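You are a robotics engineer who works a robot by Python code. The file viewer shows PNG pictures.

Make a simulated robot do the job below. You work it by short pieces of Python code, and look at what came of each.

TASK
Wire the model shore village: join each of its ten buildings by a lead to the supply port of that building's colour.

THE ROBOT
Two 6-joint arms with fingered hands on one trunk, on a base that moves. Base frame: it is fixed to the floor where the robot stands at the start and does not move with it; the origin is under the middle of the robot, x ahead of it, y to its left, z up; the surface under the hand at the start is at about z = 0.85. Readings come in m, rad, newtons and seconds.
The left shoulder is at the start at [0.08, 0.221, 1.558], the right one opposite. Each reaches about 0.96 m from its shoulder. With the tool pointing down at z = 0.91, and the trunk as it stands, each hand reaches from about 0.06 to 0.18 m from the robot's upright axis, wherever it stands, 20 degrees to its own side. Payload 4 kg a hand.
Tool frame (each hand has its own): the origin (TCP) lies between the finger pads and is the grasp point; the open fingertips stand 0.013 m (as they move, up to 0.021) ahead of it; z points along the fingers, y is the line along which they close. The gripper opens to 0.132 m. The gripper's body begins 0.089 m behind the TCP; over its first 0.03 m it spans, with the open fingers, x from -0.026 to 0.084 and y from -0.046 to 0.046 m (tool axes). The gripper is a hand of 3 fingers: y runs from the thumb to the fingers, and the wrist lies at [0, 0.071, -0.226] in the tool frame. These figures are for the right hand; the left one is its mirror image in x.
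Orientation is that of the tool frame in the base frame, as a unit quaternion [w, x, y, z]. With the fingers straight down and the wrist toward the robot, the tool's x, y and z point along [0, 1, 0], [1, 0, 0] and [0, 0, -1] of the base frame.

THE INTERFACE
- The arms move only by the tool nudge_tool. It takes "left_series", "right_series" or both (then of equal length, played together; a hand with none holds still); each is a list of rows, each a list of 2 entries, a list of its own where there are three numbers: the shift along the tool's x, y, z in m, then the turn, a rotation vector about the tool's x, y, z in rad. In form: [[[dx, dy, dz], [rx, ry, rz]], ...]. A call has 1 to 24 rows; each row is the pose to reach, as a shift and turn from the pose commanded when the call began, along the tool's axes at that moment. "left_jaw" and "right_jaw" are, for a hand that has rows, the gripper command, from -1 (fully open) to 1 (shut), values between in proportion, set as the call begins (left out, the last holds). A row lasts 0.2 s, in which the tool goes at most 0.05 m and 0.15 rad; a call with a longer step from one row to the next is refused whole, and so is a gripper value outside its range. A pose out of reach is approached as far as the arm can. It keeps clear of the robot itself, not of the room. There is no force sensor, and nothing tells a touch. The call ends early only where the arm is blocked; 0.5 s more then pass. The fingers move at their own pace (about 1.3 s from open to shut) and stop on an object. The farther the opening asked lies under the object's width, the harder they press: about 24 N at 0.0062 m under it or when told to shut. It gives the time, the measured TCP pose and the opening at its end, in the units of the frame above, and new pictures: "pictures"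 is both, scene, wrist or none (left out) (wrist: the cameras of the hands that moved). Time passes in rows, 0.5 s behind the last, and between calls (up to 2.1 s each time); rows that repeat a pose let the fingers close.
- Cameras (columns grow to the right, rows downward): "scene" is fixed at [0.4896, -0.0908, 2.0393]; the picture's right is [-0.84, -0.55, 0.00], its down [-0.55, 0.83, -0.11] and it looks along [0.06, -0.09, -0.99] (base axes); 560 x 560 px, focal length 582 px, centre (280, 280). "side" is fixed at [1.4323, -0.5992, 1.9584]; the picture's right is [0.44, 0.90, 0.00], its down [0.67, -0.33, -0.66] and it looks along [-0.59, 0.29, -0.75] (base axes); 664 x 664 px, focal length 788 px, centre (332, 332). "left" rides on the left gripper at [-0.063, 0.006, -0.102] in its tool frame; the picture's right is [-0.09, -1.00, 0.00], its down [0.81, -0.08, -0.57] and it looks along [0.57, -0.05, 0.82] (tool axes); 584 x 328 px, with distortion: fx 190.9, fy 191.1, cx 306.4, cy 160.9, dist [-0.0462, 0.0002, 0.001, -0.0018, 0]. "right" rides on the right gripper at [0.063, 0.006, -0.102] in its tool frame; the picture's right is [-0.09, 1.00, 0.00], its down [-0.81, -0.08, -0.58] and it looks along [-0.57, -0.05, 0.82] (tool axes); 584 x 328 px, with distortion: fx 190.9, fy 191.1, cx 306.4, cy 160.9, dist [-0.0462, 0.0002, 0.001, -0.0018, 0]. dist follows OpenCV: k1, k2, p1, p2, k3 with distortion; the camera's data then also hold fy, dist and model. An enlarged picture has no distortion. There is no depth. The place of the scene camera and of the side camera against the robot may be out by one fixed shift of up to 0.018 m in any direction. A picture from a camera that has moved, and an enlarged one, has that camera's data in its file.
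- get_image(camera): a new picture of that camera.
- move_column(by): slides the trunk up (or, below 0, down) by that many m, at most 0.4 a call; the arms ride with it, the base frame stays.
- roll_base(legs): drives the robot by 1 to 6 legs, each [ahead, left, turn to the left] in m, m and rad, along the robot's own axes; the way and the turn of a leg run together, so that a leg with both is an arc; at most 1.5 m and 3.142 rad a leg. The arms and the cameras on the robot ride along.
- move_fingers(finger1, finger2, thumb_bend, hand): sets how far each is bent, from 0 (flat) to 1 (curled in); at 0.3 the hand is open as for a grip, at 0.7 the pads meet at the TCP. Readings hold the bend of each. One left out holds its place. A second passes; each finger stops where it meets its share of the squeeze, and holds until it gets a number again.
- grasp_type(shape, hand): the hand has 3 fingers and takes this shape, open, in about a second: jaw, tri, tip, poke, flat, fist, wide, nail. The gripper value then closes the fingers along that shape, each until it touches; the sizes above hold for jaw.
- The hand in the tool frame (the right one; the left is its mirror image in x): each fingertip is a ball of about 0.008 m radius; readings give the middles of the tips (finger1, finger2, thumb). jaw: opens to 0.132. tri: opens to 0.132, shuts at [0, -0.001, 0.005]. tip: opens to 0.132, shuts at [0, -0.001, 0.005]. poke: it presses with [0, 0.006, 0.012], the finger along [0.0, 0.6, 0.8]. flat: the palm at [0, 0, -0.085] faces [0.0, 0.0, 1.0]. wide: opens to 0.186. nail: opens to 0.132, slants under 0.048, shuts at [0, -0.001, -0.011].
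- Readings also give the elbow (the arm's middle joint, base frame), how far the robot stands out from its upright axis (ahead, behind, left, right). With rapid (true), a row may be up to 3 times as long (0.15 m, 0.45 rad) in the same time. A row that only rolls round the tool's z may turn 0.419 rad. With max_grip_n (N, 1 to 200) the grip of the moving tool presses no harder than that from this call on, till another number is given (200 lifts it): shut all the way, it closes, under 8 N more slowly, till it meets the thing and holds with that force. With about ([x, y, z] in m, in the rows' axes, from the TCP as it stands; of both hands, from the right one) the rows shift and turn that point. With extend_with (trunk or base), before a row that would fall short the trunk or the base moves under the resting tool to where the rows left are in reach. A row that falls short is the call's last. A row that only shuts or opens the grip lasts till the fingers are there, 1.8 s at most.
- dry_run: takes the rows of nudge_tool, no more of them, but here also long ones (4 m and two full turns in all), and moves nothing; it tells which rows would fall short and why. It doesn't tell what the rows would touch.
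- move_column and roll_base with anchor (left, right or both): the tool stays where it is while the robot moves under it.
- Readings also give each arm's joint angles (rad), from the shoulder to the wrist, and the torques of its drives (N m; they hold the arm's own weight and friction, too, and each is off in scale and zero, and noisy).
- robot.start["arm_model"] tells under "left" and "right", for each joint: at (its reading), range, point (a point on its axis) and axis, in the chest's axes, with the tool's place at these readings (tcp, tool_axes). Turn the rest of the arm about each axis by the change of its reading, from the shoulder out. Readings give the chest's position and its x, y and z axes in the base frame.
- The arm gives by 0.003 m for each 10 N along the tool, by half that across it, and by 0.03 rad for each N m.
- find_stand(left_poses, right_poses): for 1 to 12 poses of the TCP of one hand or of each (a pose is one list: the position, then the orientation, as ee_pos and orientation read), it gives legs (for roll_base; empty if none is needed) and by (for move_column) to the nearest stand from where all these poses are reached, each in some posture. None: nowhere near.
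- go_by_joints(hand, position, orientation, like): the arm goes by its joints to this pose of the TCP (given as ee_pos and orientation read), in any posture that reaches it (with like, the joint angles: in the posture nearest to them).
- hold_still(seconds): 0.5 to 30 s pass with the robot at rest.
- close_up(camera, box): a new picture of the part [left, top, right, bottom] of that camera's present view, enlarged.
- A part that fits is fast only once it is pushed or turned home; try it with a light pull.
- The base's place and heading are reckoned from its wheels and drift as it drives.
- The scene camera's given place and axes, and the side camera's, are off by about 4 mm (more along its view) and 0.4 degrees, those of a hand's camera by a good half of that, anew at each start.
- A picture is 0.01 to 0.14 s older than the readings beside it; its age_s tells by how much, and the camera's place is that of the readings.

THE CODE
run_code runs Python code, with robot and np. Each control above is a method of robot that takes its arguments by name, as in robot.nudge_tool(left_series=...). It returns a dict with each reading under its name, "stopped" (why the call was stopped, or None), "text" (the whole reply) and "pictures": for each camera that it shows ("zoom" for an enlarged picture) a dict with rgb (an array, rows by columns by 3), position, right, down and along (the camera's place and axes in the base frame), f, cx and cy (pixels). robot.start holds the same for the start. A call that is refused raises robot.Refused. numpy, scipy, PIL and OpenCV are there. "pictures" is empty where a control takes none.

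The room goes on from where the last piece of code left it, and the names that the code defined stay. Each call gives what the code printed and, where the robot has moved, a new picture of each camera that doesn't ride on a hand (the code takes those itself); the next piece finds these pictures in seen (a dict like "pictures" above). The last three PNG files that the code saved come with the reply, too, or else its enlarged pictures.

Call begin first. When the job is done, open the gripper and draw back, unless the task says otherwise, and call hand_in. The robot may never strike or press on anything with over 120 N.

Request:
begin()

```text
The code runs in /workdir/runs/start0.
t: 0.0
left_ee_pos: [0.5992, 0.2208, 0.9422]
left_orientation: [0.0, 0.707, 0.708, 0.001]
left_grip_width: 0.132
left_shape: jaw
left_bend: [0.3, 0.3, 0.3]
left_fingertips: [[-0.012, 0.0734, 0.0045], [0.0117, 0.0741, 0.0052], [0.001, -0.0754, 0.0045]]
left_joint angles: [0.0, 0.674, 0.0, 0.656, 0.0, -2.023, 0.0]
left_joint torques: [-1.42, 22.8, 0.13, 6.67, 0.01, -0.42, -0.08]
left_elbow: [0.3438, 0.2199, 1.2885]
right_ee_pos: [0.6006, -0.2212, 0.9423]
right_orientation: [-0.001, 0.707, 0.707, 0.0]
right_grip_width: 0.132
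right_shape: jaw
right_bend: [0.3, 0.3, 0.3]
right_fingertips: [[0.0114, 0.0734, 0.0052], [-0.0123, 0.0733, 0.005], [-0.0005, -0.0751, 0.0041]]
right_joint angles: [0.0, 0.677, 0.0, 0.651, 0.0, -2.023, 0.0]
right_joint torques: [0.45, 19.19, 0.2, 6.6, 0.24, -0.62, 0.54]
right_elbow: [0.3432, -0.222, 1.2906]
trunk travel left (down, up): [-0.811, 0.029]
robot x, y, heading: [-0.0017, 0.0036, 0.0]
stands out: [0.726, 0.29, 0.293, 0.293]
chest position: [0.0048, 0.0, 1.558]
chest axes: [[1.0, 0.0, -0.0036], [0.0, 1.0, 0.0], [0.0036, 0.0, 1.0]]
at 0 s; pictures: scene, side
```

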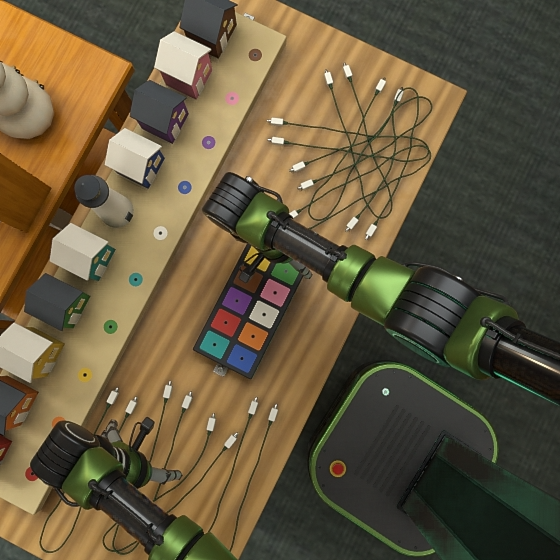

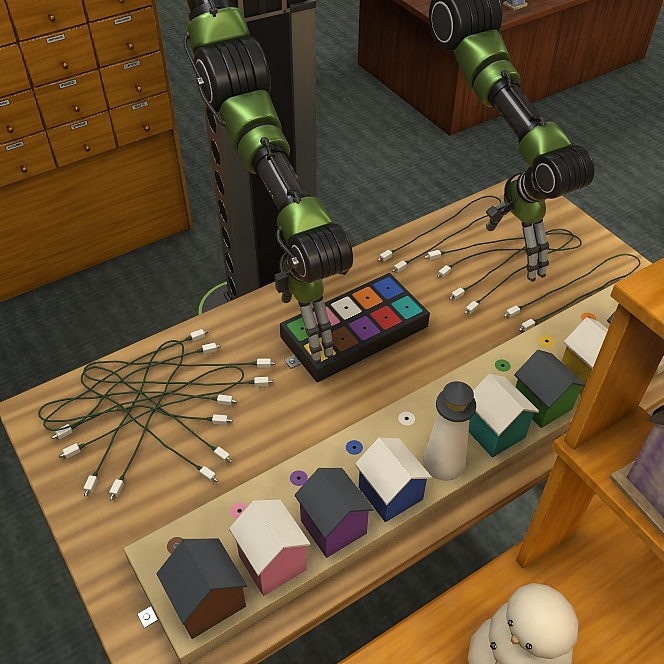

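```python
import numpy as np, json
from PIL import Image
print(robot.start.keys())
for k,v in robot.start.items():
    if k not in ('pictures','text'): print(k, v)
for c,p in robot.start['pictures'].items():
    print(c,{k:(v if k!='rgb' else v.shape) for k,v in p.items()})
a=robot.close_up(camera='scene',box=[250,40,450,240])
b=robot.close_up(camera='scene',box=[170,220,330,380])
c=robot.close_up(camera='scene',box=[20,360,300,560])
for n,r in zip('abc',[a,b,c]):
    print({k:(v if k!='rgb' else v.shape) for k,v in r['pictures']['zoom'].items()})
```

```text
dict_keys(['stopped', 'text', 't', 'left_ee_pos', 'left_orientation', 'left_grip_width', 'left_shape', 'left_bend', 'left_fingertips', 'left_joint angles', 'left_joint torques', 'left_elbow', 'right_ee_pos', 'right_orientation', 'right_grip_width', 'right_shape', 'right_bend', 'right_fingertips', 'right_joint angles', 'right_joint torques', 'right_elbow', 'trunk travel left (down, up)', 'robot x, y, heading', 'stands out', 'chest position', 'chest axes', 'pictures', 'arm_model'])
stopped None
t 0.0
left_ee_pos [0.5992, 0.2208, 0.9422]
left_orientation [0.0, 0.707, 0.708, 0.001]
left_grip_width 0.132
left_shape jaw
left_bend [0.3, 0.3, 0.3]
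left_fingertips [[-0.012, 0.0734, 0.0045], [0.0117, 0.0741, 0.0052], [0.001, -0.0754, 0.0045]]
left_joint angles [0.0, 0.674, 0.0, 0.656, 0.0, -2.023, 0.0]
left_joint torques [-1.42, 22.8, 0.13, 6.67, 0.01, -0.42, -0.08]
left_elbow [0.3438, 0.2199, 1.2885]
right_ee_pos [0.6006, -0.2212, 0.9423]
right_orientation [-0.001, 0.707, 0.707, 0.0]
right_grip_width 0.132
right_shape jaw
right_bend [0.3, 0.3, 0.3]
right_fingertips [[0.0114, 0.0734, 0.0052], [-0.0123, 0.0733, 0.005], [-0.0005, -0.0751, 0.0041]]
right_joint angles [0.0, 0.677, 0.0, 0.651, 0.0, -2.023, 0.0]
right_joint torques [0.45, 19.19, 0.2, 6.6, 0.24, -0.62, 0.54]
right_elbow [0.3432, -0.222, 1.2906]
trunk travel left (down, up) [-0.811, 0.029]
robot x, y, heading [-0.0017, 0.0036, 0.0]
stands out [0.726, 0.29, 0.293, 0.293]
chest position [0.0048, 0.0, 1.558]
chest axes [[1.0, 0.0, -0.0036], [0.0, 1.0, 0.0], [0.0036, 0.0, 1.0]]
arm_model {'left': {'at': [0.00035, 0.67335, 0.0, 0.65659, 0.00017, -2.02353, -0.00035], 'range': [[-1.8675, 1.8675], [-1.15192, 2.16421], [0.0, 0.0], [0.03491, 2.56563], [-2.86234, 2.86234], [-2.00713, 2.00713], [-3.00197, 3.00197]], 'point': [[0.074, 0.2208, 0.104], [0.0744, 0.2208, 0.0004], [0.1449, 0.2209, -0.0873], [0.3389, 0.2209, -0.2681], [0.4364, 0.2209, -0.3307], [0.6624, 0.221, -0.3854], [0.6179, 0.221, -0.4394]], 'axis': [[-0.0036, 0.0, 1.0], [0.0003, -1.0, 0.0], [0.0, 0.0, 0.0], [0.0003, -1.0, 0.0], [-0.972, -0.0003, 0.235], [0.0003, -1.0, 0.0002], [0.6364, 0.0004, 0.7713]], 'slides': [False, False, False, False, False, False, False], 'tcp': [0.5936, 0.2209, -0.6116], 'tool_axes': [[0.0, 1.0, -0.0004], [1.0, 0.0, 0.0083], [0.0083, -0.0004, -1.0]]}, 'right': {'at': [0.0, 0.67649, 0.0, 0.65136, 0.0, -2.02353, 0.0], 'range': [[-1.8675, 1.8675], [-1.15192, 2.16421], [0.0, 0.0],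 [0.03491, 2.56563], [-2.86234, 2.86234], [-2.00713, 2.00713], [-3.00197, 3.00197]], 'point': [[0.074, -0.2208, 0.104], [0.0744, -0.2208, 0.0004], [0.1452, -0.2208, -0.0871], [0.3397, -0.2208, -0.2673], [0.437, -0.2208, -0.3301], [0.663, -0.2208, -0.3853], [0.6183, -0.2208, -0.4392]], 'axis': [[0.0036, 0.0, -1.0], [0.0, -1.0, 0.0], [0.0, 0.0, 0.0], [0.0, -1.0, 0.0], [0.9715, 0.0, -0.2371], [0.0, -1.0, 0.0], [-0.6382, 0.0, -0.7698]], 'slides': [False, False, False, False, False, False, False], 'tcp': [0.5936, -0.2208, -0.6113], 'tool_axes': [[0.0, 1.0, 0.0], [1.0, 0.0, 0.0059], [0.0059, 0.0, -1.0]]}}
scene {'position': array([ 0.4896, -0.0908,  2.0393]), 'right': array([-0.8354, -0.5496,  0.    ]), 'down': array([-0.5461,  0.8301, -0.1131]), 'along': array([ 0.0622, -0.0945, -0.9936]), 'f': 582.5, 'cx': 280.0, 'cy': 280.0, 'age_s': 0.03, 'rgb': (560, 560, 3)}
right {'position': array([ 0.6057, -0.1576,  1.045 ]), 'right': array([ 9.957e-01, -9.280e-02,  3.000e-04]), 'down': array([-0.0761, -0.8147,  0.5747]), 'along': array([-0.0531, -0.5724, -0.8183]), 'f': 190.9, 'cx': 306.4, 'cy': 160.9, 'fy': 191.1, 'dist': array([-0.0462,  0.0002,  0.001 , -0.0018,  0.    ]), 'model': 'radial', 'age_s': 0.034, 'rgb': (328, 584, 3)}
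left {'position': array([0.6065, 0.158 , 1.0454]), 'right': array([-0.9957, -0.0924, -0.0015]), 'down': array([-0.0765,  0.8147,  0.5748]), 'along': array([-0.052 ,  0.5725, -0.8183]), 'f': 190.9, 'cx': 306.4, 'cy': 160.9, 'fy': 191.1, 'dist': array([-0.0462,  0.0002,  0.001 , -0.0018,  0.    ]), 'model': 'radial', 'age_s': 0.036, 'rgb': (328, 584, 3)}
side {'position': array([ 1.4323, -0.5992,  1.9584]), 'right': array([0.4437, 0.8962, 0.    ]), 'down': array([ 0.6703, -0.3319, -0.6637]), 'along': array([-0.5948,  0.2945, -0.748 ]), 'f': 788.3, 'cx': 332.0, 'cy': 332.0, 'age_s': 0.027, 'rgb': (664, 664, 3)}
{'position': array([ 0.4896, -0.0908,  2.0393]), 'right': array([-0.8354, -0.5496,  0.    ]), 'down': array([-0.5461,  0.8301, -0.1131]), 'along': array([ 0.0622, -0.0945, -0.9936]), 'f': 1630.9, 'cx': 84.0, 'cy': 672.0, 'age_s': 0.03, 'rgb': (560, 560, 3)}
{'position': array([ 0.4896, -0.0908,  2.0393]), 'right': array([-0.8354, -0.5496,  0.    ]), 'down': array([-0.5461,  0.8301, -0.1131]), 'along': array([ 0.0622, -0.0945, -0.9936]), 'f': 2038.7, 'cx': 385.0, 'cy': 210.0, 'age_s': 0.03, 'rgb': (560, 560, 3)}
{'position': array([ 0.4896, -0.0908,  2.0393]), 'right': array([-0.8354, -0.5496,  0.    ]), 'down': array([-0.5461,  0.8301, -0.1131]), 'along': array([ 0.0622, -0.0945, -0.9936]), 'f': 1165.0, 'cx': 520.0, 'cy': 0.0, 'age_s': 0.03, 'rgb': (560, 560, 3)}
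at 0 s; pictures: 002_zoom.png, 003_zoom.png, 004_zoom.png
```

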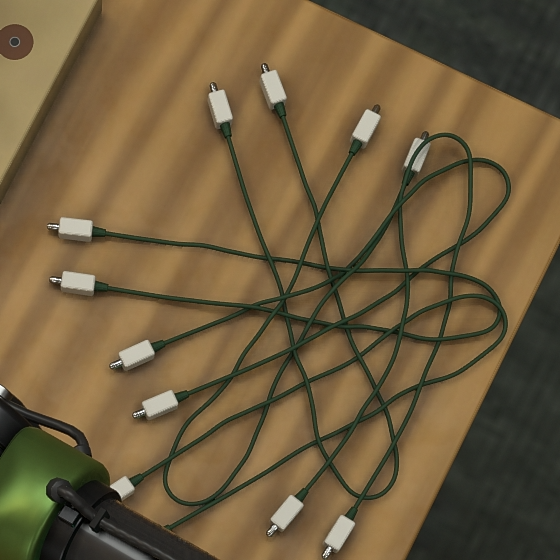

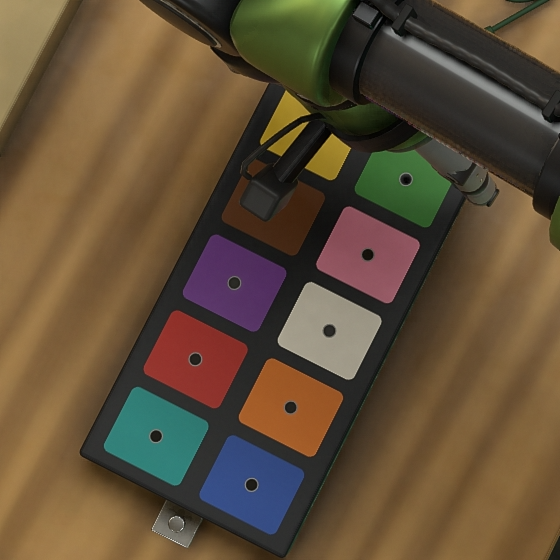

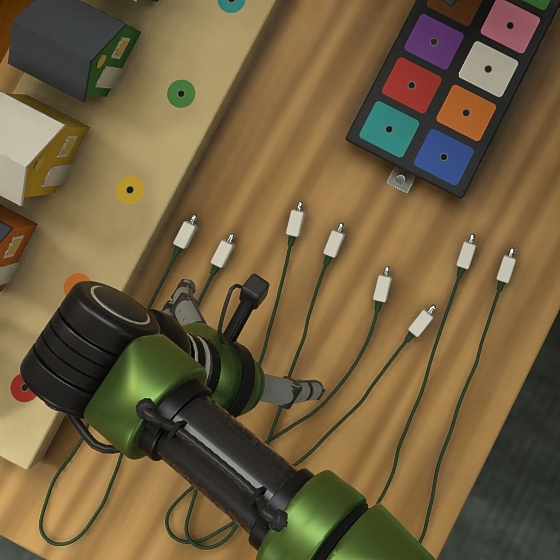

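```python
import time, os
print(os.getcwd(), os.listdir('.'))
def save(rgb,name,scale=1):
    im=Image.fromarray(np.asarray(rgb).astype(np.uint8))
    if scale!=1: im=im.resize((int(im.width*scale),int(im.height*scale)),Image.LANCZOS)
    im.save(name)
a=robot.close_up(camera='side',box=[160,310,290,440])
b=robot.close_up(camera='side',box=[270,250,440,420])
l=robot.get_image(camera='left'); r=robot.get_image(camera='right')
save(a['pictures']['zoom']['rgb'],'a.png')
save(b['pictures']['zoom']['rgb'],'b.png')
save(np.vstack([l['pictures']['left']['rgb'],r['pictures']['right']['rgb']]),'c.png',1.5)
print(l['text'])
```

```text
/workdir/runs/start0 ['now.json', '.link', '.new', '.mark', '.shown', 'printed.txt', 'pics']
taken
at 0 s; pictures: a.png, b.png, c.png
```

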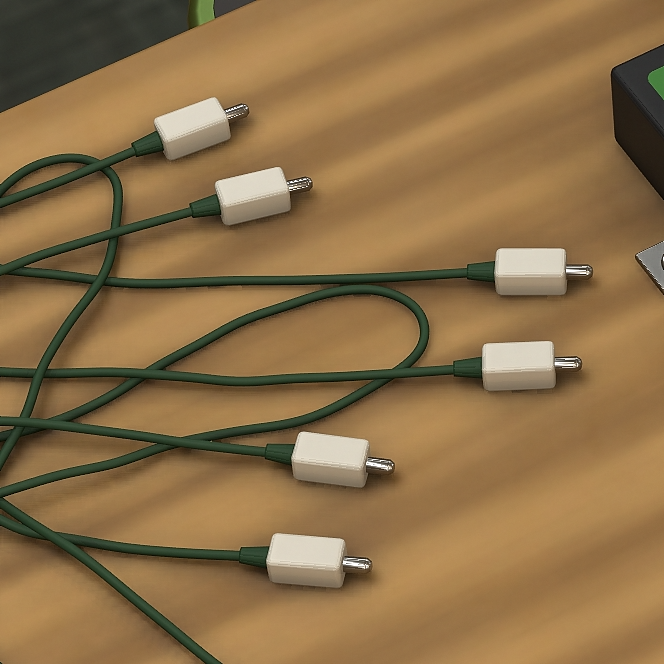

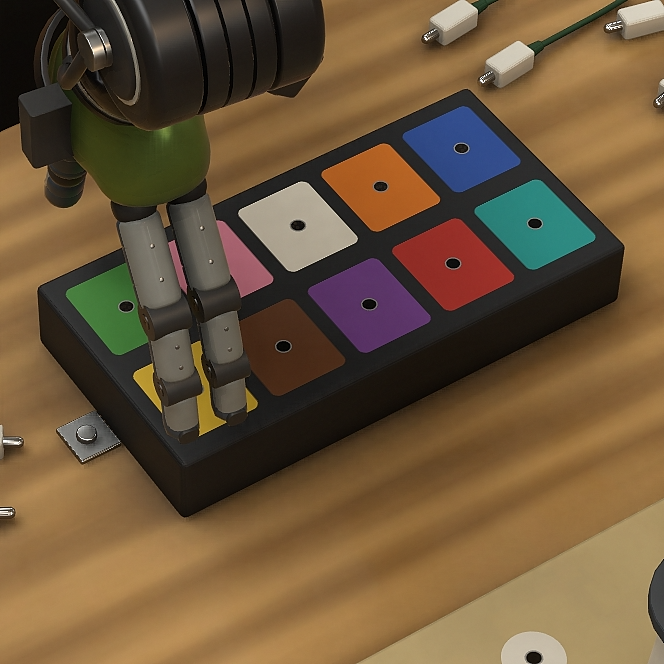

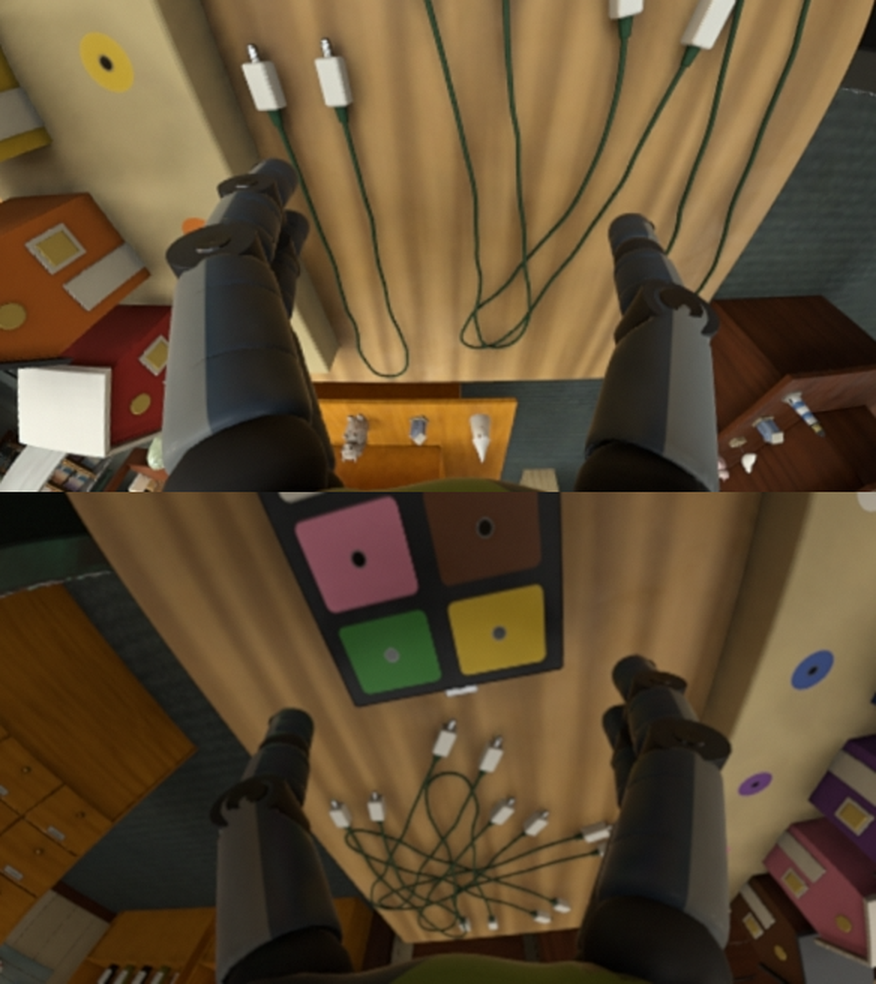

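```python
lib = r'''
import numpy as np, cv2
from PIL import Image, ImageDraw
from scipy.spatial.transform import Rotation as Rot
np.set_printoptions(precision=4, suppress=True, linewidth=160)
def save(rgb,name,scale=1):
    im=Image.fromarray(np.asarray(rgb).astype(np.uint8))
    if scale!=1: im=im.resize((int(im.width*scale),int(im.height*scale)),Image.LANCZOS)
    im.save(name)
def q2R(q): return Rot.from_quat([q[1],q[2],q[3],q[0]]).as_matrix()
def R2q(R):
    q=Rot.from_matrix(R).as_quat(); return [float(q[3]),float(q[0]),float(q[1]),float(q[2])]
def rv(v): return Rot.from_rotvec(np.asarray(v,float)).as_matrix()
def logR(R): return Rot.from_matrix(R).as_rotvec()
def unit(v):
    v=np.asarray(v,float); return v/np.linalg.norm(v)
def camR(p): return np.stack([p['right'],p['down'],p['along']],1)
def ray(p,u,v):
    if p.get('dist') is not None and np.any(p.get('dist')):
        K=np.array([[p['f'],0,p['cx']],[0,p.get('fy',p['f']),p['cy']],[0,0,1.]])
        x,y=cv2.undistortPointsIter(np.array([[[u,v]]],float),K,np.array(p['dist'],float),None,None,(3,50,1e-9))[0,0]
    else:
        x,y=(u-p['cx'])/p['f'],(v-p['cy'])/p.get('fy',p['f'])
    return np.array(p['position'],float),unit(camR(p)@np.array([x,y,1.]))
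def onz(p,u,v,z):
    o,d=ray(p,u,v); return o+d*(z-o[2])/d[2]
def proj(p,X):
    X=np.atleast_2d(np.asarray(X,float))
    c=(X-p['position'])@camR(p)
    x,y=c[:,0]/c[:,2],c[:,1]/c[:,2]
    if p.get('dist') is not None and np.any(p.get('dist')):
        k1,k2,p1,p2,k3=p['dist']; r2=x*x+y*y; g=1+k1*r2+k2*r2**2+k3*r2**3
        x,y=x*g+2*p1*x*y+p2*(r2+2*x*x), y*g+p1*(r2+2*y*y)+2*p2*x*y
    return np.stack([p['cx']+p['f']*x,p['cy']+p.get('fy',p['f'])*y],1)
def tri(rays):
    A=np.zeros((3,3));b=np.zeros(3)
    for o,d in rays:
        M=np.eye(3)-np.outer(d,d);A+=M;b+=M@o
    X=np.linalg.solve(A,b)
    return X,[float(np.linalg.norm(np.cross(X-o,d))) for o,d in rays]
'''
open('/workdir/lib1.py','w').write(lib); exec(lib)
S0=robot.start['pictures']['scene']; D0=robot.start['pictures']['side']
pairs={'pink_sock':((232,98),(239.5,510)),'purple_sock':((208.5,142.5),(298.5,478)),'blue_sock':((184.5,187),(354,447)),'white_sock':((160.5,233),(406.5,418)),'green_sock':((110.5,326.5),(502.5,365)),'yellow_sock':((85.5,374.5),(547,341)),
'white_port':((264,314.4),(346.3,307.7)),'blue_port':((241.8,358.4),(388,288)),'teal_port':((214.5,344.6),(407,307.2)),
'plugA':((277,122),(207,472)),'plugB':((371,230),(197.5,334))}
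for k,(s,d) in pairs.items():
    X,e=tri([ray(S0,*s),ray(D0,*d)]); print(k,X,np.round(e,4))
for n,uv in {'tab corner':(467,91),'tab edge':(235,550),'tabfar':(280,0),'board c':(285,36),'board c2':(33,513)}.items(): print(n,onz(S0,*uv,0.85))
```

```text
pink_sock [ 0.848  -0.4614  0.8969] [0.003 0.003]
purple_sock [ 0.8359 -0.358   0.8942] [0.0034 0.0034]
blue_sock [ 0.8238 -0.2547  0.8948] [0.0036 0.0036]
white_sock [ 0.811  -0.1506  0.8933] [0.0036 0.0036]
green_sock [0.7868 0.0564 0.8927] [0.0039 0.0039]
yellow_sock [0.7745 0.1603 0.8908] [0.0031 0.0031]
white_port [ 0.5484 -0.1284  0.8979] [0.0033 0.0033]
blue_port [ 0.5371 -0.0336  0.8972] [0.0036 0.0036]
teal_port [ 0.5964 -0.0265  0.8972] [0.0035 0.0035]
plugA [ 0.7485 -0.4787  0.8709] [0.0037 0.0037]
plugB [ 0.4629 -0.3925  0.8697] [0.0028 0.0028]
tab corner [ 0.4538 -0.7623  0.85  ]
tab edge [0.3459 0.2875 0.85  ]
tabfar [ 0.9008 -0.7157  0.85  ]
board c [ 0.8463 -0.6525  0.85  ]
board c2 [0.7163 0.4479 0.85  ]
at 0 s; pictures: none, as the robot has not moved
```

```python
lib2 = r'''
AM=robot.start['arm_model']
JI=[0,1,3,4,5,6]
def fk_chest(h,q,links=False):
    m=AM[h]; R=np.eye(3); t=np.zeros(3); pts=[]; axs=[]
    for k,i in enumerate(JI):
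        a=unit(m['axis'][i]); p=np.array(m['point'][i])
        pts.append(R@p+t); axs.append(R@a)
        Ri=rv(a*(q[k]-m['at'][i]))
        t=R@(p-Ri@p)+t; R=R@Ri
    P=R@np.array(m['tcp'])+t
    T=np.array(m['tool_axes']).T; U,_,Vt=np.linalg.svd(T); T=U@Vt
    if links: return P,R@T,np.array(pts),np.array(axs)
    return P,R@T
def lims(h): return np.array([AM[h]['range'][i] for i in JI])
def ik_local(h,P,R,q0,it=40):
    q=np.array(q0,float)
    for _ in range(it):
        p,r,pts,axs=fk_chest(h,q,True)
        e=np.r_[P-p,logR(R@r.T)*0.3]
        if np.linalg.norm(e)<1e-5: return q,True
        J=np.vstack([np.cross(axs,p-pts).T,axs.T*0.3])
        dq=np.linalg.solve(J.T@J+1e-5*np.eye(6),J.T@e)
        s=np.abs(dq).max()
        if s>0.5: dq*=0.5/s
        q+=dq
    return q,np.linalg.norm(e)<1e-3
def margin(h,q):
    L=lims(h); return float(np.minimum(q-L[:,0],L[:,1]-q).min())
ST={}
def upd(r):
    for k,v in r.items():
        if k not in('pictures',): ST[k]=v
    return r
def chest():
    return np.array(ST['chest position']),np.array(ST['chest axes']).T
def qnow(h): return np.array(ST[h+'_joint angles'])[JI]
def pose(h): return np.array(ST[h+'_ee_pos']),q2R(ST[h+'_orientation'])
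def to_chest(P,R,ch=None):
    c,C=ch or chest(); return C.T@(np.asarray(P)-c),C.T@R
'''
open('/workdir/lib2.py','w').write(lib2); exec(lib2)
upd(robot.start)
for h in('left','right'):
    print(fk_chest(h,qnow(h),True), to_chest(*pose(h)))
r=robot.dry_run(left_series=[[[0,0,-0.1],[0,0,0]]],right_series=[[[0,0,-0.1],[0,0,0]]]); print(r['text'])
r=robot.dry_run(right_series=[[[0,0,-0.1],[0,0,1.57]]]); print(r['text'])
r=robot.dry_run(right_series=[[[0,0,-0.1],[0,0,-1.57]]]); print(r['text'])
print(r.keys())
```

```text
(array([ 0.5939,  0.2208, -0.6114]), array([[ 0.0001,  1.    ,  0.0089],
       [ 1.    , -0.0001, -0.    ],
       [-0.    ,  0.0089, -1.    ]]), array([[ 0.074 ,  0.2208,  0.104 ],
       [ 0.0744,  0.2208,  0.0004],
       [ 0.3391,  0.2208, -0.2679],
       [ 0.4366,  0.2208, -0.3305],
       [ 0.6626,  0.2208, -0.3852],
       [ 0.6181,  0.2208, -0.4392]]), array([[-0.0036,  0.    ,  1.    ],
       [-0.    , -1.    , -0.    ],
       [-0.    , -1.    , -0.    ],
       [-0.972 ,  0.    ,  0.2349],
       [-0.0001, -1.    ,  0.    ],
       [ 0.636 ,  0.    ,  0.7717]])) (array([ 0.5966,  0.2208, -0.6137]), array([[-0.0014,  1.    ,  0.005 ],
       [ 1.    ,  0.0014,  0.0014],
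       [ 0.0014,  0.005 , -1.    ]]))
(array([ 0.5939, -0.2208, -0.6112]), array([[ 0.    ,  1.    ,  0.0066],
       [ 1.    ,  0.    ,  0.    ],
       [ 0.    ,  0.0066, -1.    ]]), array([[ 0.074 , -0.2208,  0.104 ],
       [ 0.0744, -0.2208,  0.0004],
       [ 0.3398, -0.2208, -0.2672],
       [ 0.4371, -0.2208, -0.33  ],
       [ 0.6632, -0.2208, -0.3851],
       [ 0.6185, -0.2208, -0.439 ]]), array([[ 0.0036,  0.    , -1.    ],
       [ 0.    , -1.    ,  0.    ],
       [ 0.    , -1.    ,  0.    ],
       [ 0.9715,  0.    , -0.237 ],
       [ 0.    , -1.    ,  0.    ],
       [-0.6377,  0.    , -0.7703]])) (array([ 0.598 , -0.2212, -0.6136]), array([[-0.    ,  1.    ,  0.0022],
       [ 1.    ,  0.    ,  0.0014],
       [ 0.0014,  0.0022, -1.    ]]))
left hand would fall short: row 1 (row 1: joint 5 at its end (1 is at the shoulder); short by 0.1 m and 0.0 rad; no clear posture reaches the last pose from here; with extend_with the robot looks for a place from which the rows are in reach)
right hand would fall short: row 1 (row 1: joint 5 at its end (1 is at the shoulder); short by 0.1 m and 0.0 rad; no clear posture reaches the last pose from here; with extend_with the robot looks for a place from which the rows are in reach)
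left fingertips at the last pose, as now bent (base frame): [[0.672, 0.209, 1.039], [0.672, 0.233, 1.039], [0.523, 0.221, 1.039]]
right fingertips at the last pose, as now bent (base frame): [[0.672, -0.209, 1.039], [0.672, -0.233, 1.039], [0.523, -0.221, 1.04]]
right hand would fall short: row 1 (row 1: joint 5 at its end (1 is at the shoulder); short by 0.099 m and 1.518 rad; another posture of the arm reaches the last pose; with extend_with the robot looks for a place from which the rows are in reach)
right fingertips at the last pose, as now bent (base frame): [[0.611, -0.295, 1.039], [0.587, -0.295, 1.039], [0.598, -0.146, 1.04]]
right hand would fall short: row 1 (row 1: joint 5 at its end (1 is at the shoulder); short by 0.099 m and 1.518 rad; another posture of the arm reaches the last pose; with extend_with the robot looks for a place from which the rows are in reach)
right fingertips at the last pose, as now bent (base frame): [[0.587, -0.147, 1.039], [0.611, -0.147, 1.039], [0.598, -0.296, 1.04]]
dict_keys(['stopped', 'text', 'right hand would fall short', 'right fingertips at the last pose, as now bent (base frame)', 'pictures'])
at 0 s; pictures: scene, side
```

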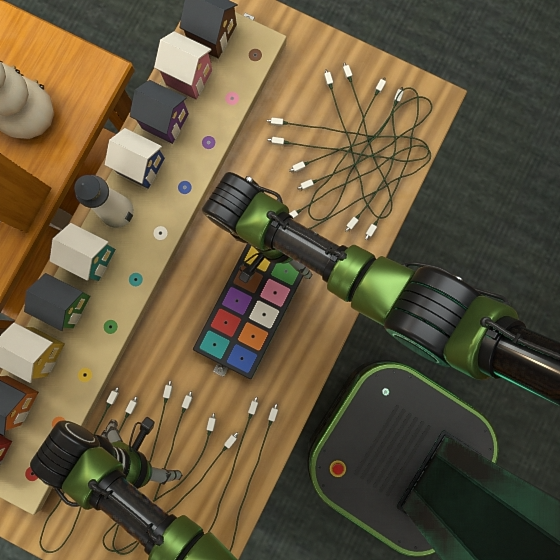

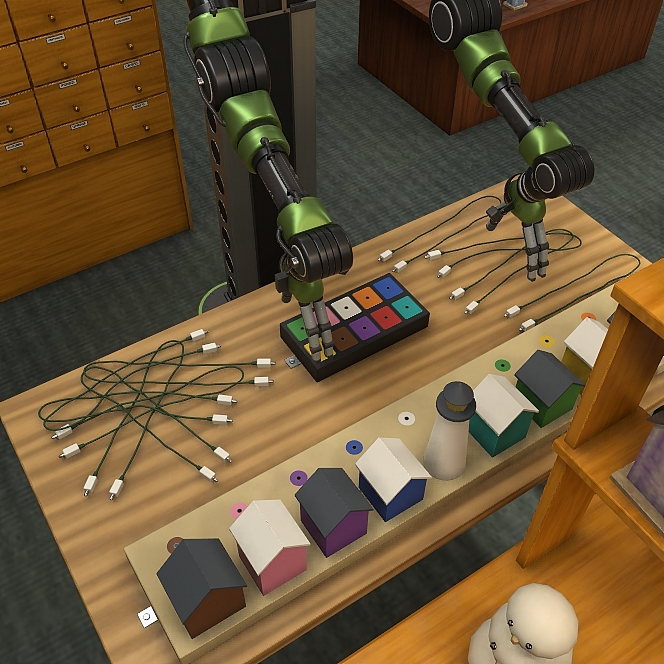

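```python
lib3 = r'''
def interp(P0,R0,P1,R1,dp=0.04,dr=0.12,nmin=1):
    w=logR(R0.T@R1); n=max(nmin,int(np.ceil(np.linalg.norm(P1-P0)/dp-1e-9)),int(np.ceil(np.linalg.norm(w)/dr-1e-9)))
    return [(P0+(P1-P0)*k/n,R0@rv(w*k/n)) for k in range(1,n+1)]
def path_from(h,wps,dp=0.04,dr=0.12,start=None):
    P,R=start or pose(h); out=[]
    for P1,R1 in wps:
        P1=np.asarray(P1,float); out+=interp(P,R,P1,R1,dp,dr); P,R=P1,R1
    return out
def check(h,path,q0=None,ch=None):
    q=qnow(h) if q0 is None else q0; qs=[]; ok=True; mm=9; jump=0
    for P,R in path:
        q2,o=ik_local(h,*to_chest(P,R,ch),q); jump=max(jump,np.abs(q2-q).max()); q=q2; ok&=o; mm=min(mm,margin(h,q)); qs.append(q)
    return ok,mm,jump,np.array(qs)
def rows_of(P0,R0,path): return [[[float(x) for x in R0.T@(P-P0)],[float(x) for x in logR(R0.T@R)]] for P,R in path]
def play(paths,**kw):
    n=max(len(p) for p in paths.values())
    paths={h:p+[p[-1]]*(n-len(p)) for h,p in paths.items()}
    base={h:pose(h) for h in paths}
    for i in range(0,n,24):
        a={h+'_series':rows_of(*base[h],p[i:i+24]) for h,p in paths.items()}
        r=upd(robot.nudge_tool(**a,**kw))
        if r['stopped']:
            print('STOPPED',r['stopped']); return r
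        base={h:p[min(i+23,n-1)] for h,p in paths.items()}
    return r
def go(h,wps,dp=0.04,dr=0.12,force=False,**kw):
    p=path_from(h,wps,dp,dr); ok,mm,j,qs=check(h,p)
    if not force and (not ok or mm<0.0 or j>0.9): raise RuntimeError(f'path bad ok={ok} margin={mm:.3f} jump={j:.2f} last={qs[-1]}')
    return play({h:p},**kw)
def show(h):
    P,R=pose(h); print(h,'P',P,'x',R[:,0],'y',R[:,1],'z',R[:,2],'w',ST[h+'_grip_width'],'q',qnow(h))
'''
open('/workdir/lib3.py','w').write(lib3); exec(lib3)
paths={}
for h,s in(('left',1),('right',-1)):
    P,R=pose(h)
    R1=rv([0,-0.5,0])@R
    R2=rv([0,0,s*0.9])@rv([0,-0.8,0])@R
    wps=[(P+[0.06,0,0.1],R1),(np.array([0.66,s*0.3,1.15]),rv([0,-0.8,0])@R),(np.array([0.4,s*0.68,1.2]),R2)]
    paths[h]=path_from(h,wps); ok,mm,j,qs=check(h,paths[h]); print(ok,mm,j,qs[[0,1,2,-1]],len(qs))
    print(robot.dry_run(**{h+'_series':rows_of(P,R,wps)})['text'])
```

```text
True -0.16166975890336088 0.1955531754806944 [[-0.0004  0.6037  0.8516  0.0001 -2.0521  0.0024]
 [-0.0004  0.5429  1.024   0.0001 -2.0638  0.0024]
 [-0.0004  0.4981  1.1594  0.     -2.0544  0.0025]
 [ 0.9759  0.3401  1.9278  0.0093 -2.165  -0.0682]] 21
left hand would fall short: row 1, 2, 3 (row 1: joint 5 at its end (1 is at the shoulder); short by 0.115 m and 0.489 rad; no clear posture reaches the last pose from here; it does with the base -0.071 m ahead and -0.071 to the left; it does with the tool turned by [0.227, -0.017, 0.14] rad about the base axes; with extend_with the robot looks for a place from which the rows are in reach)
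left fingertips at the last pose, as now bent (base frame): [[0.443, 0.717, 1.25], [0.424, 0.732, 1.25], [0.369, 0.642, 1.144]]
True -0.16434900251327766 0.1844791271106322 [[ 0.0012  0.6129  0.8355  0.0004 -2.0478 -0.0017]
 [ 0.0013  0.5507  1.0112  0.0005 -2.0613 -0.0018]
 [ 0.0013  0.505   1.1485  0.0007 -2.0529 -0.0018]
 [ 0.9769  0.3421  1.9258  0.0106 -2.1676 -0.0715]] 21
right hand would fall short: row 1, 2, 3 (row 1: joint 5 at its end (1 is at the shoulder); short by 0.115 m and 0.489 rad; no clear posture reaches the last pose from here; it does with the base 0.0 m ahead and 0.2 to the left; it does with the tool turned by [-0.07, -0.209, 0.14] rad about the base axes; with extend_with the robot looks for a place from which the rows are in reach)
right fingertips at the last pose, as now bent (base frame): [[0.441, -0.715, 1.252], [0.422, -0.73, 1.252], [0.367, -0.641, 1.145]]
at 0 s; pictures: scene, side
```

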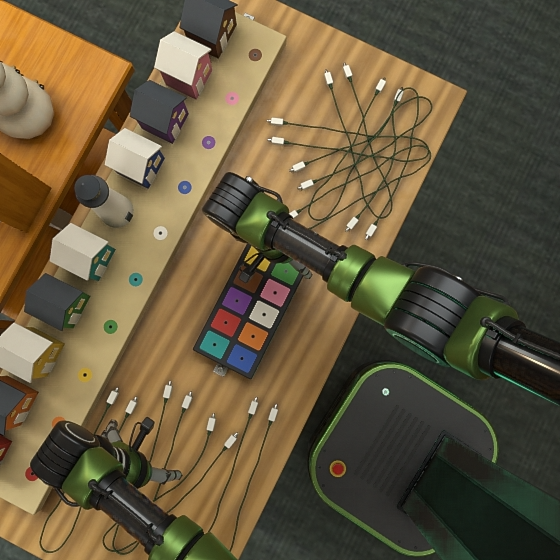

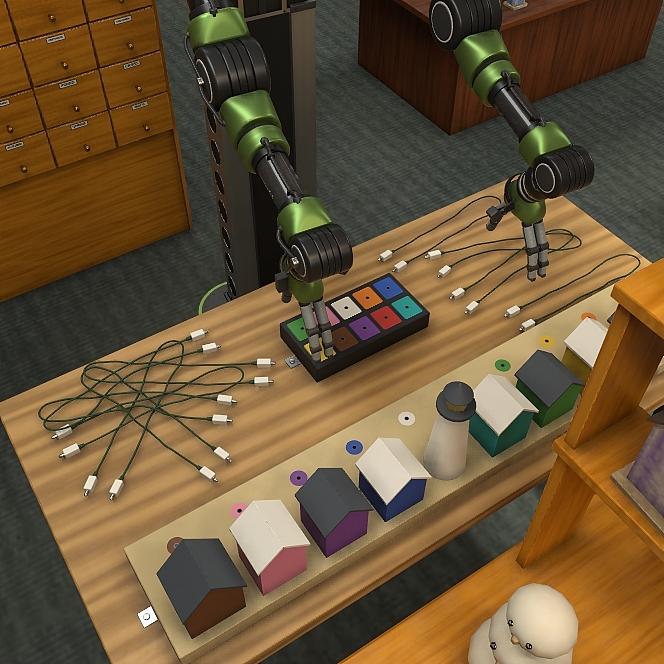

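```python
lib4 = r'''
def fk(h,q,ch=None):
    c,C=ch or chest(); p,r=fk_chest(h,q); return c+C@p,C@r
def links(h,q,ch=None):
    c,C=ch or chest(); p,r,pts,ax=fk_chest(h,q,True); return c+pts@C.T
def jpath(h,qs,dp=0.04,dr=0.12,dq=0.14,q0=None):
    q=qnow(h) if q0 is None else q0; out=[]
    for q1 in qs:
        q1=np.array(q1,float); n=max(1,int(np.ceil(np.abs(q1-q).max()/dq)))
        while True:
            ps=[fk(h,q+(q1-q)*k/n) for k in range(n+1)]
            if all(np.linalg.norm(a[0]-b[0])<=dp and np.linalg.norm(logR(a[1].T@b[1]))<=dr for a,b in zip(ps,ps[1:])): break
            n+=1
        out+=ps[1:]; q=q1
    return out
'''
open('/workdir/lib4.py','w').write(lib4); exec(lib4)
paths={}
for h in('left','right'):
    paths[h]=jpath(h,[[0,0.55,1.25,0,-1.95,0],[0.5,0.3,1.6,0,-1.9,0],[1.0,0.2,1.7,0,-1.9,0]])
    print(np.array([p for p,_ in paths[h]])[::2], links(h,[1.0,0.2,1.7,0,-1.9,0]))
```

```text
[[0.6244 0.2208 0.9626]
 [0.672  0.2208 1.0098]
 [0.7066 0.2208 1.0696]
 [0.69   0.2975 1.0668]
 [0.6632 0.3699 1.0655]
 [0.6271 0.4365 1.0657]
 [0.5829 0.496  1.0675]
 [0.5376 0.5515 1.0639]
 [0.4863 0.6001 1.0606]
 [0.4302 0.6411 1.0575]
 [0.3702 0.674  1.0545]] [[0.0792 0.2208 1.6617]
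 [0.0792 0.2208 1.5581]
 [0.1395 0.3148 1.1982]
 [0.2022 0.4123 1.1977]
 [0.3211 0.5975 1.2728]
 [0.3211 0.5976 1.2028]]
[[ 0.6244 -0.2208  0.9628]
 [ 0.672  -0.2208  1.0098]
 [ 0.7064 -0.2208  1.0696]
 [ 0.6899 -0.2975  1.0667]
 [ 0.6631 -0.3699  1.0654]
 [ 0.627  -0.4364  1.0656]
 [ 0.5828 -0.4959  1.0674]
 [ 0.5375 -0.5514  1.0639]
 [ 0.4862 -0.6     1.0605]
 [ 0.4301 -0.641   1.0574]
 [ 0.3701 -0.6739  1.0545]] [[ 0.0792 -0.2208  1.6617]
 [ 0.0792 -0.2208  1.5581]
 [ 0.1395 -0.3148  1.1982]
 [ 0.2021 -0.4122  1.1976]
 [ 0.3211 -0.5975  1.2728]
 [ 0.321  -0.5975  1.2028]]
at 0 s; pictures: none, as the robot has not moved
```

```python
print(onz(D0,190,228,0),onz(D0,450,132,0),onz(D0,555,455,1.2),onz(D0,520,568,0.85))
r=play(paths); print(r['text'])
```

```text
[-0.8307 -0.0748  0.    ] [-0.9276  1.1336 -0.    ] [ 1.1075 -0.1573  1.2   ] [ 1.0947 -0.1205  0.85  ]
t: 5.8
left_ee_pos: [0.3703, 0.6745, 1.0555]
left_orientation: [0.096, 0.266, 0.901, 0.329]
left_grip_width: 0.132
left_shape: jaw
left_bend: [0.3, 0.3, 0.3]
left_fingertips: [[-0.012, 0.0734, 0.0045], [0.0117, 0.0741, 0.0052], [0.001, -0.0754, 0.0045]]
left_joint angles: [1.005, 0.199, 0.0, 1.703, 0.0, -1.901, -0.009]
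left_joint torques: [-0.86, 15.52, 0.25, 7.53, 0.05, 0.13, -0.09]
left_elbow: [0.1415, 0.3147, 1.1984]
right_ee_pos: [0.3666, -0.6717, 1.0582]
right_orientation: [0.328, 0.901, 0.266, 0.095]
right_grip_width: 0.132
right_shape: jaw
right_bend: [0.3, 0.3, 0.3]
right_fingertips: [[0.0114, 0.0734, 0.0052], [-0.0123, 0.0733, 0.005], [-0.0005, -0.0751, 0.0041]]
right_joint angles: [1.007, 0.188, 0.0, 1.724, -0.002, -1.913, -0.009]
right_joint torques: [0.65, 11.58, 0.23, 7.83, 0.2, -0.02, 0.41]
right_elbow: [0.1373, -0.3135, 1.1969]
left joints allow a turn about the tool's z of: [2.793, -2.967]
right joints allow a turn about the tool's z of: [2.967, -2.793]
trunk travel left (down, up): [-0.811, 0.029]
robot x, y, heading: [-0.0017, 0.0036, 0.0]
stands out: [0.425, 0.29, 0.745, 0.742]
chest position: [0.0022, 0.0001, 1.5582]
chest axes: [[1.0, 0.0, -0.0015], [0.0, 1.0, 0.0], [0.0015, 0.0, 1.0]]
at 6 s; pictures: scene, side
```

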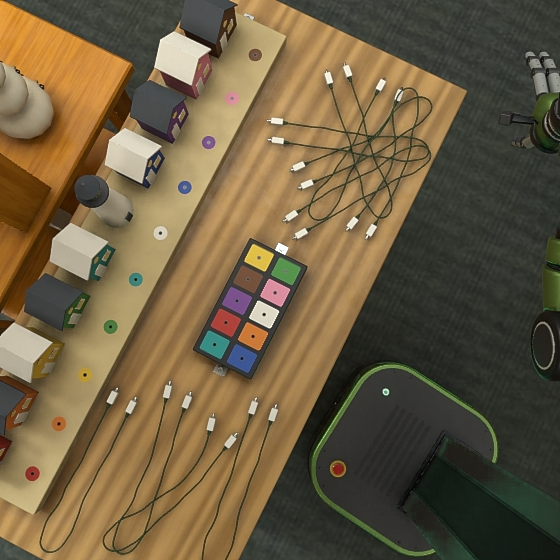

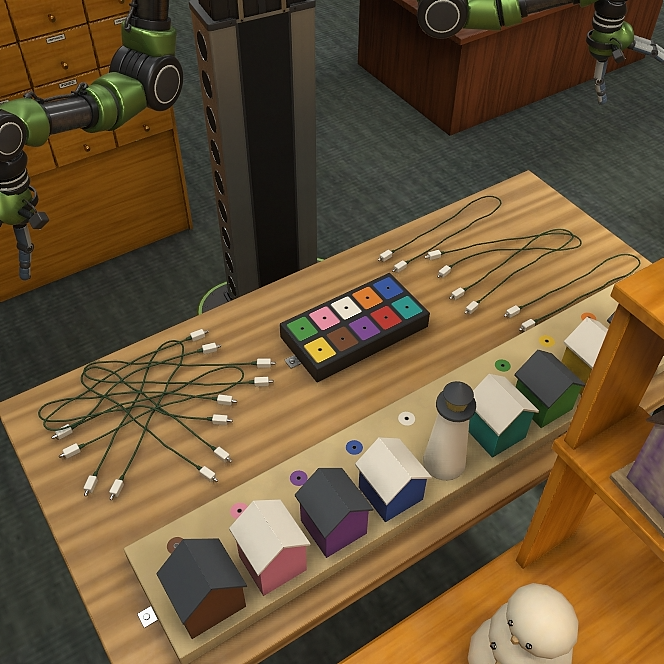

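```python
lib5 = r'''
def zoom(cam,box):
    return robot.close_up(camera=cam,box=[float(b) for b in box])['pictures']['zoom']
def mosaic(cam,n=4,sel=None):
    W=560 if cam=='scene' else 664; s=W/n; big=np.zeros((W*n,W*n,3),np.uint8); p0=None
    for i in range(n):
        for j in range(n):
            if sel is not None and (i,j) not in sel: continue
            z=zoom(cam,[j*s,i*s,(j+1)*s,(i+1)*s]); big[i*W:(i+1)*W,j*W:(j+1)*W]=z['rgb']
            if p0 is None: p0=dict(z); p0['cx']=z['cx']+j*W; p0['cy']=z['cy']+i*W
    p0['rgb']=big; return p0
def ortho(p,xr,yr,z,res=0.001):
    # picture up = +x, picture left = +y
    xs=np.arange(xr[1],xr[0],-res); ys=np.arange(yr[1],yr[0],-res)
    X,Y=np.meshgrid(xs,ys,indexing='ij'); uv=proj(p,np.stack([X.ravel(),Y.ravel(),np.full(X.size,z)],1)).astype(np.float32)
    return cv2.remap(np.ascontiguousarray(p['rgb']),(uv[:,0]-.5).reshape(X.shape),(uv[:,1]-.5).reshape(X.shape),cv2.INTER_CUBIC)
def grid(img,xr,yr,res,step=0.1):
    im=Image.fromarray(img); d=ImageDraw.Draw(im)
    for x in np.arange(np.ceil(xr[0]/step)*step,xr[1],step):
        v=(xr[1]-x)/res; d.line([0,v,8,v],fill=(255,255,0)); d.text((10,v-5),f'{x:.2f}',fill=(255,255,0))
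    for y in np.arange(np.ceil(yr[0]/step)*step,yr[1],step):
        u=(yr[1]-y)/res; d.line([u,0,u,8],fill=(255,255,0)); d.text((u-12,10),f'{y:.2f}',fill=(255,255,0))
    return np.array(im)
'''
open('/workdir/lib5.py','w').write(lib5); exec(lib5)
t0=time.time(); MS=mosaic('scene'); MD=mosaic('side'); print(time.time()-t0, MS['f'],MS['cx'],MS['cy'],MD['f'],MD['cx'])
xr,yr=(0.28,1.02),(-0.8,0.6)
save(grid(ortho(MS,xr,yr,0.86,0.001),xr,yr,0.001),'a.png')
xr,yr=(0.4,0.82),(-0.75,-0.25)
save(grid(ortho(MS,xr,yr,0.86,0.0004),xr,yr,0.0004,0.05),'b.png')
save(MD['rgb'][1200:2100,100:1200],'c.png')
```

```text
22.614585638046265 2329.9 1120.0 1120.0 3153.1 1328.0
at 6 s; pictures: a.png, b.png, c.png
```

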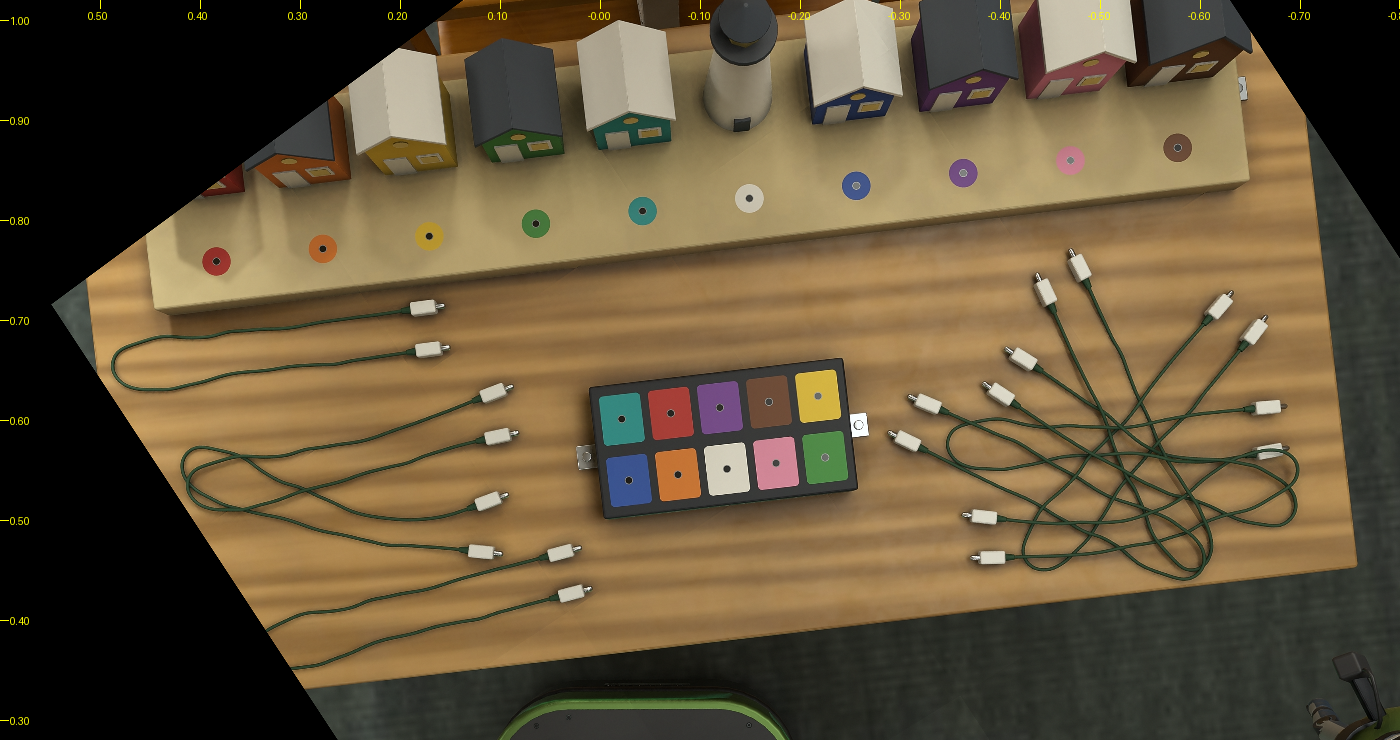

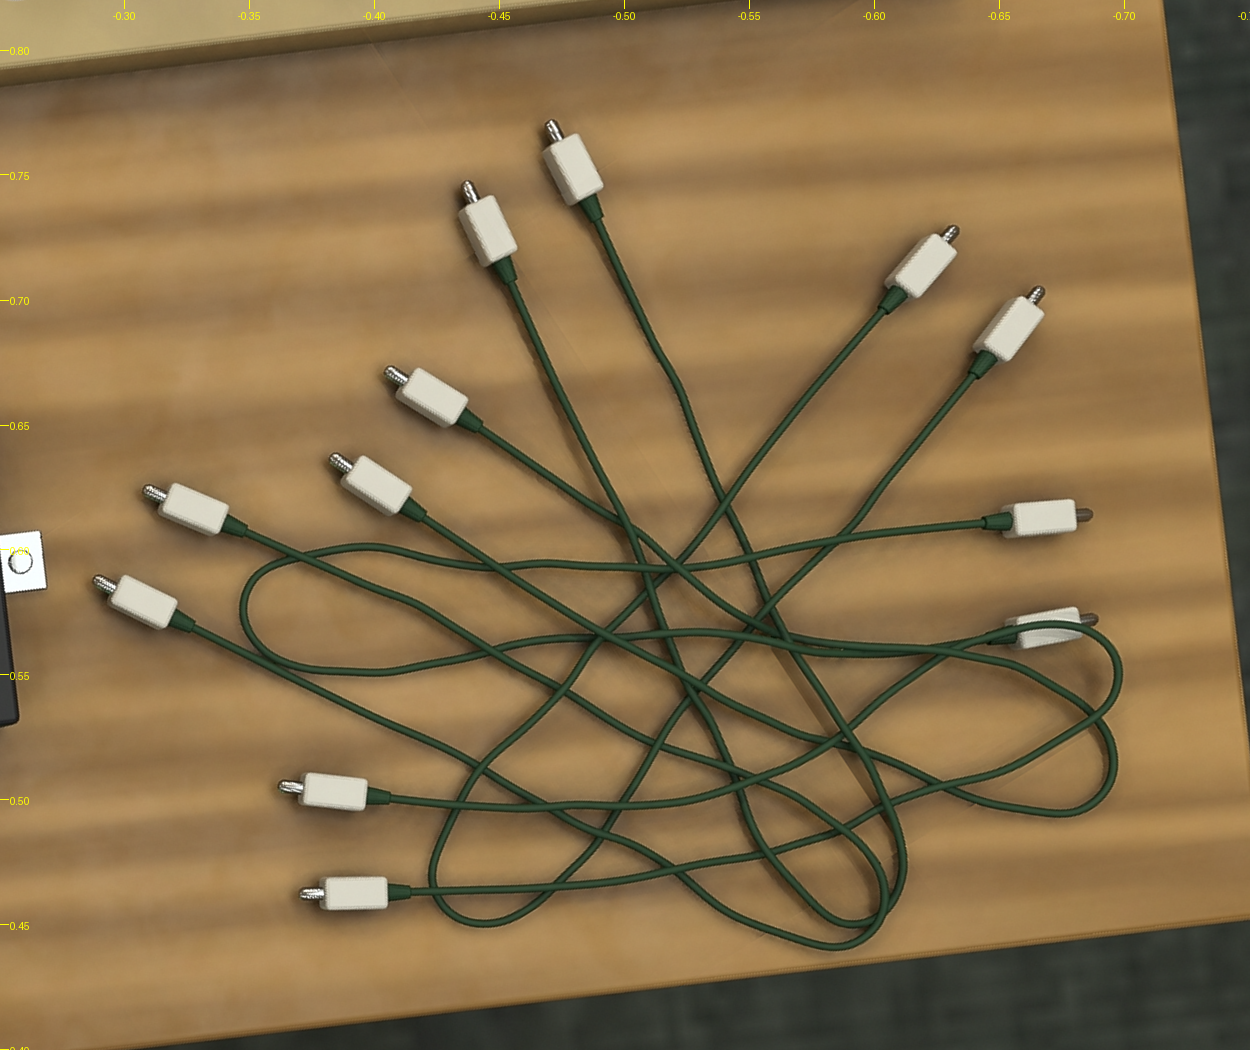

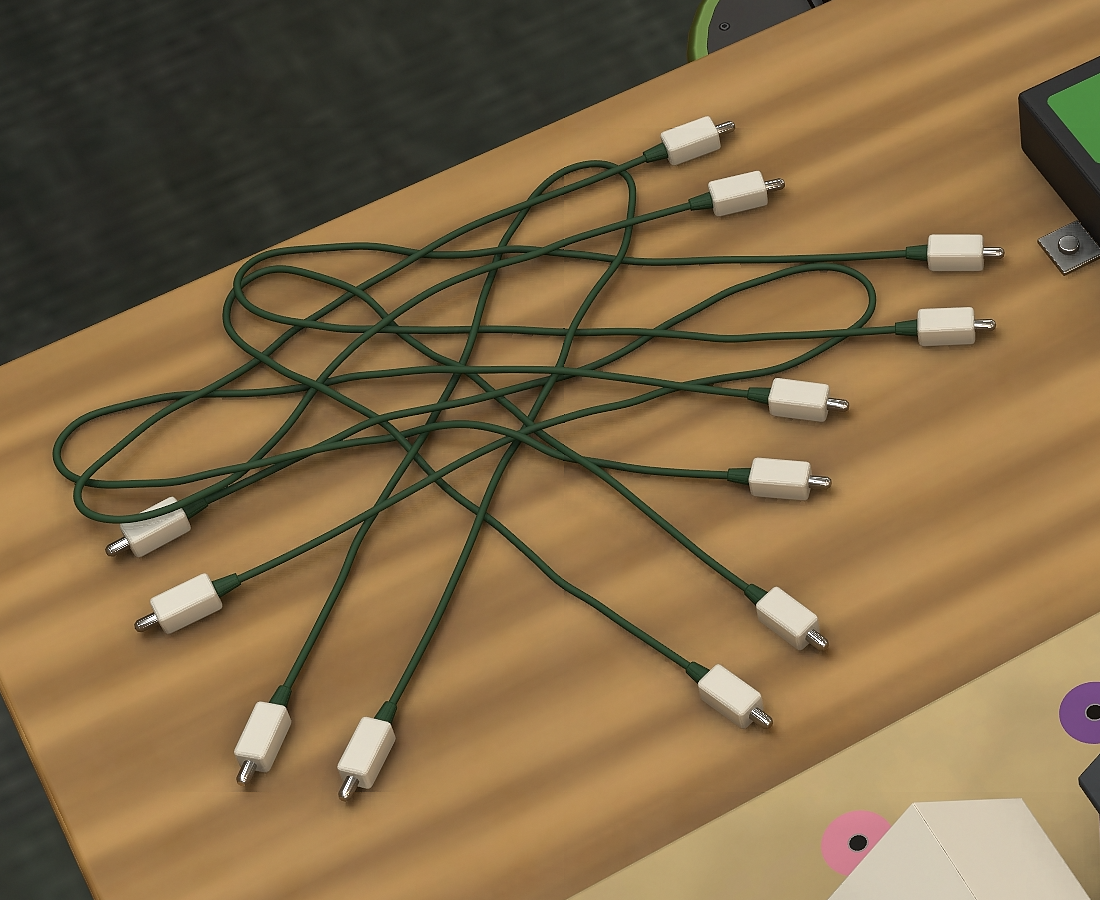

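```python
h='right'
p=jpath(h,[[0.45,0.45,1.45,0,-1.7,0]]); print(p[-1])
r=play({h:p}); show(h)
def zoom_at(cam,X,half):
    P=S0 if cam=='scene' else D0
    u,v=proj(P,X)[0]; W=560 if cam=='scene' else 664
    u=min(max(u,half),W-half); v=min(max(v,half),W-half)
    return zoom(cam,[u-half,v-half,u+half,v+half])
ims=[];ims2=[];ims3=[]
for sh in ['jaw','tri','tip','nail']:
    r=upd(robot.grasp_type(shape=sh,hand=h)); print(sh,r['right_fingertips'],r['right_bend'],r['right_grip_width'])
    r=upd(robot.nudge_tool(right_series=[[[0,0,0],[0,0,0]]],right_jaw=0.8,pictures='wrist')); print(' ->',r['right_fingertips'],r['right_bend'],r['right_grip_width'])
    P,R=pose(h)
    ims.append(zoom_at('side',P-0.04*R[:,2],70)['rgb'][::1]); ims2.append(zoom_at('scene',P-0.04*R[:,2],55)['rgb']); ims3.append(r['pictures']['right']['rgb'])
save(np.vstack([np.hstack(ims[:2]),np.hstack(ims[2:])]),'a.png');save(np.vstack([np.hstack(ims2[:2]),np.hstack(ims2[2:])]),'b.png');save(np.vstack([np.hstack(ims3[:2]),np.hstack(ims3[2:])]),'c.png')
```

```text
(array([ 0.6768, -0.5102,  1.1173]), array([[ 0.435 ,  0.5595,  0.7055],
       [ 0.9004, -0.2711, -0.3402],
       [ 0.0009,  0.7832, -0.6217]]))
right P [ 0.6798 -0.5127  1.1175] x [0.4353 0.9003 0.0036] y [ 0.5539 -0.271   0.7873] z [ 0.7097 -0.3407 -0.6166] w 0.132 q [ 0.457  0.443  1.464  0.005 -1.696 -0.003]
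jaw [[0.0114, 0.0734, 0.0052], [-0.0123, 0.0733, 0.005], [-0.0005, -0.0751, 0.0041]] [0.3, 0.3, 0.3] 0.132
 -> [[0.0125, 0.0138, 0.0047], [-0.0119, 0.0141, 0.0057], [-0.0005, -0.0149, 0.0037]] [0.67, 0.67, 0.66] 0.0132
tri [[0.0122, 0.0712, 0.0064], [-0.0124, 0.0704, 0.0057], [-0.0001, -0.0742, 0.0053]] [0.32, 0.32, 0.3] 0.1308
 -> [[0.0117, 0.0126, 0.0051], [-0.0126, 0.0128, 0.0045], [0.0001, -0.0146, 0.0042]] [0.67, 0.67, 0.66] 0.0135
tip [[0.0117, 0.0727, 0.0062], [-0.0111, 0.0727, 0.0057], [0.0001, -0.0741, 0.005]] [0.31, 0.31, 0.3] 0.1307
 -> [[0.0117, 0.0117, 0.0038], [-0.0116, 0.0114, 0.0041], [-0.0002, -0.0109, 0.0026]] [0.68, 0.68, 0.67] 0.0121
nail [[0.0116, 0.0717, 0.006], [-0.0124, 0.0722, 0.0057], [-0.0003, -0.0733, 0.0046]] [0.31, 0.31, 0.3] 0.1316
 -> [[0.0118, 0.015, -0.0111], [-0.0124, 0.0149, -0.0101], [-0.0003, -0.0147, -0.0124]] [0.71, 0.71, 0.52] 0.0129
at 23 s; pictures: scene, side, a.png, b.png, c.png
```

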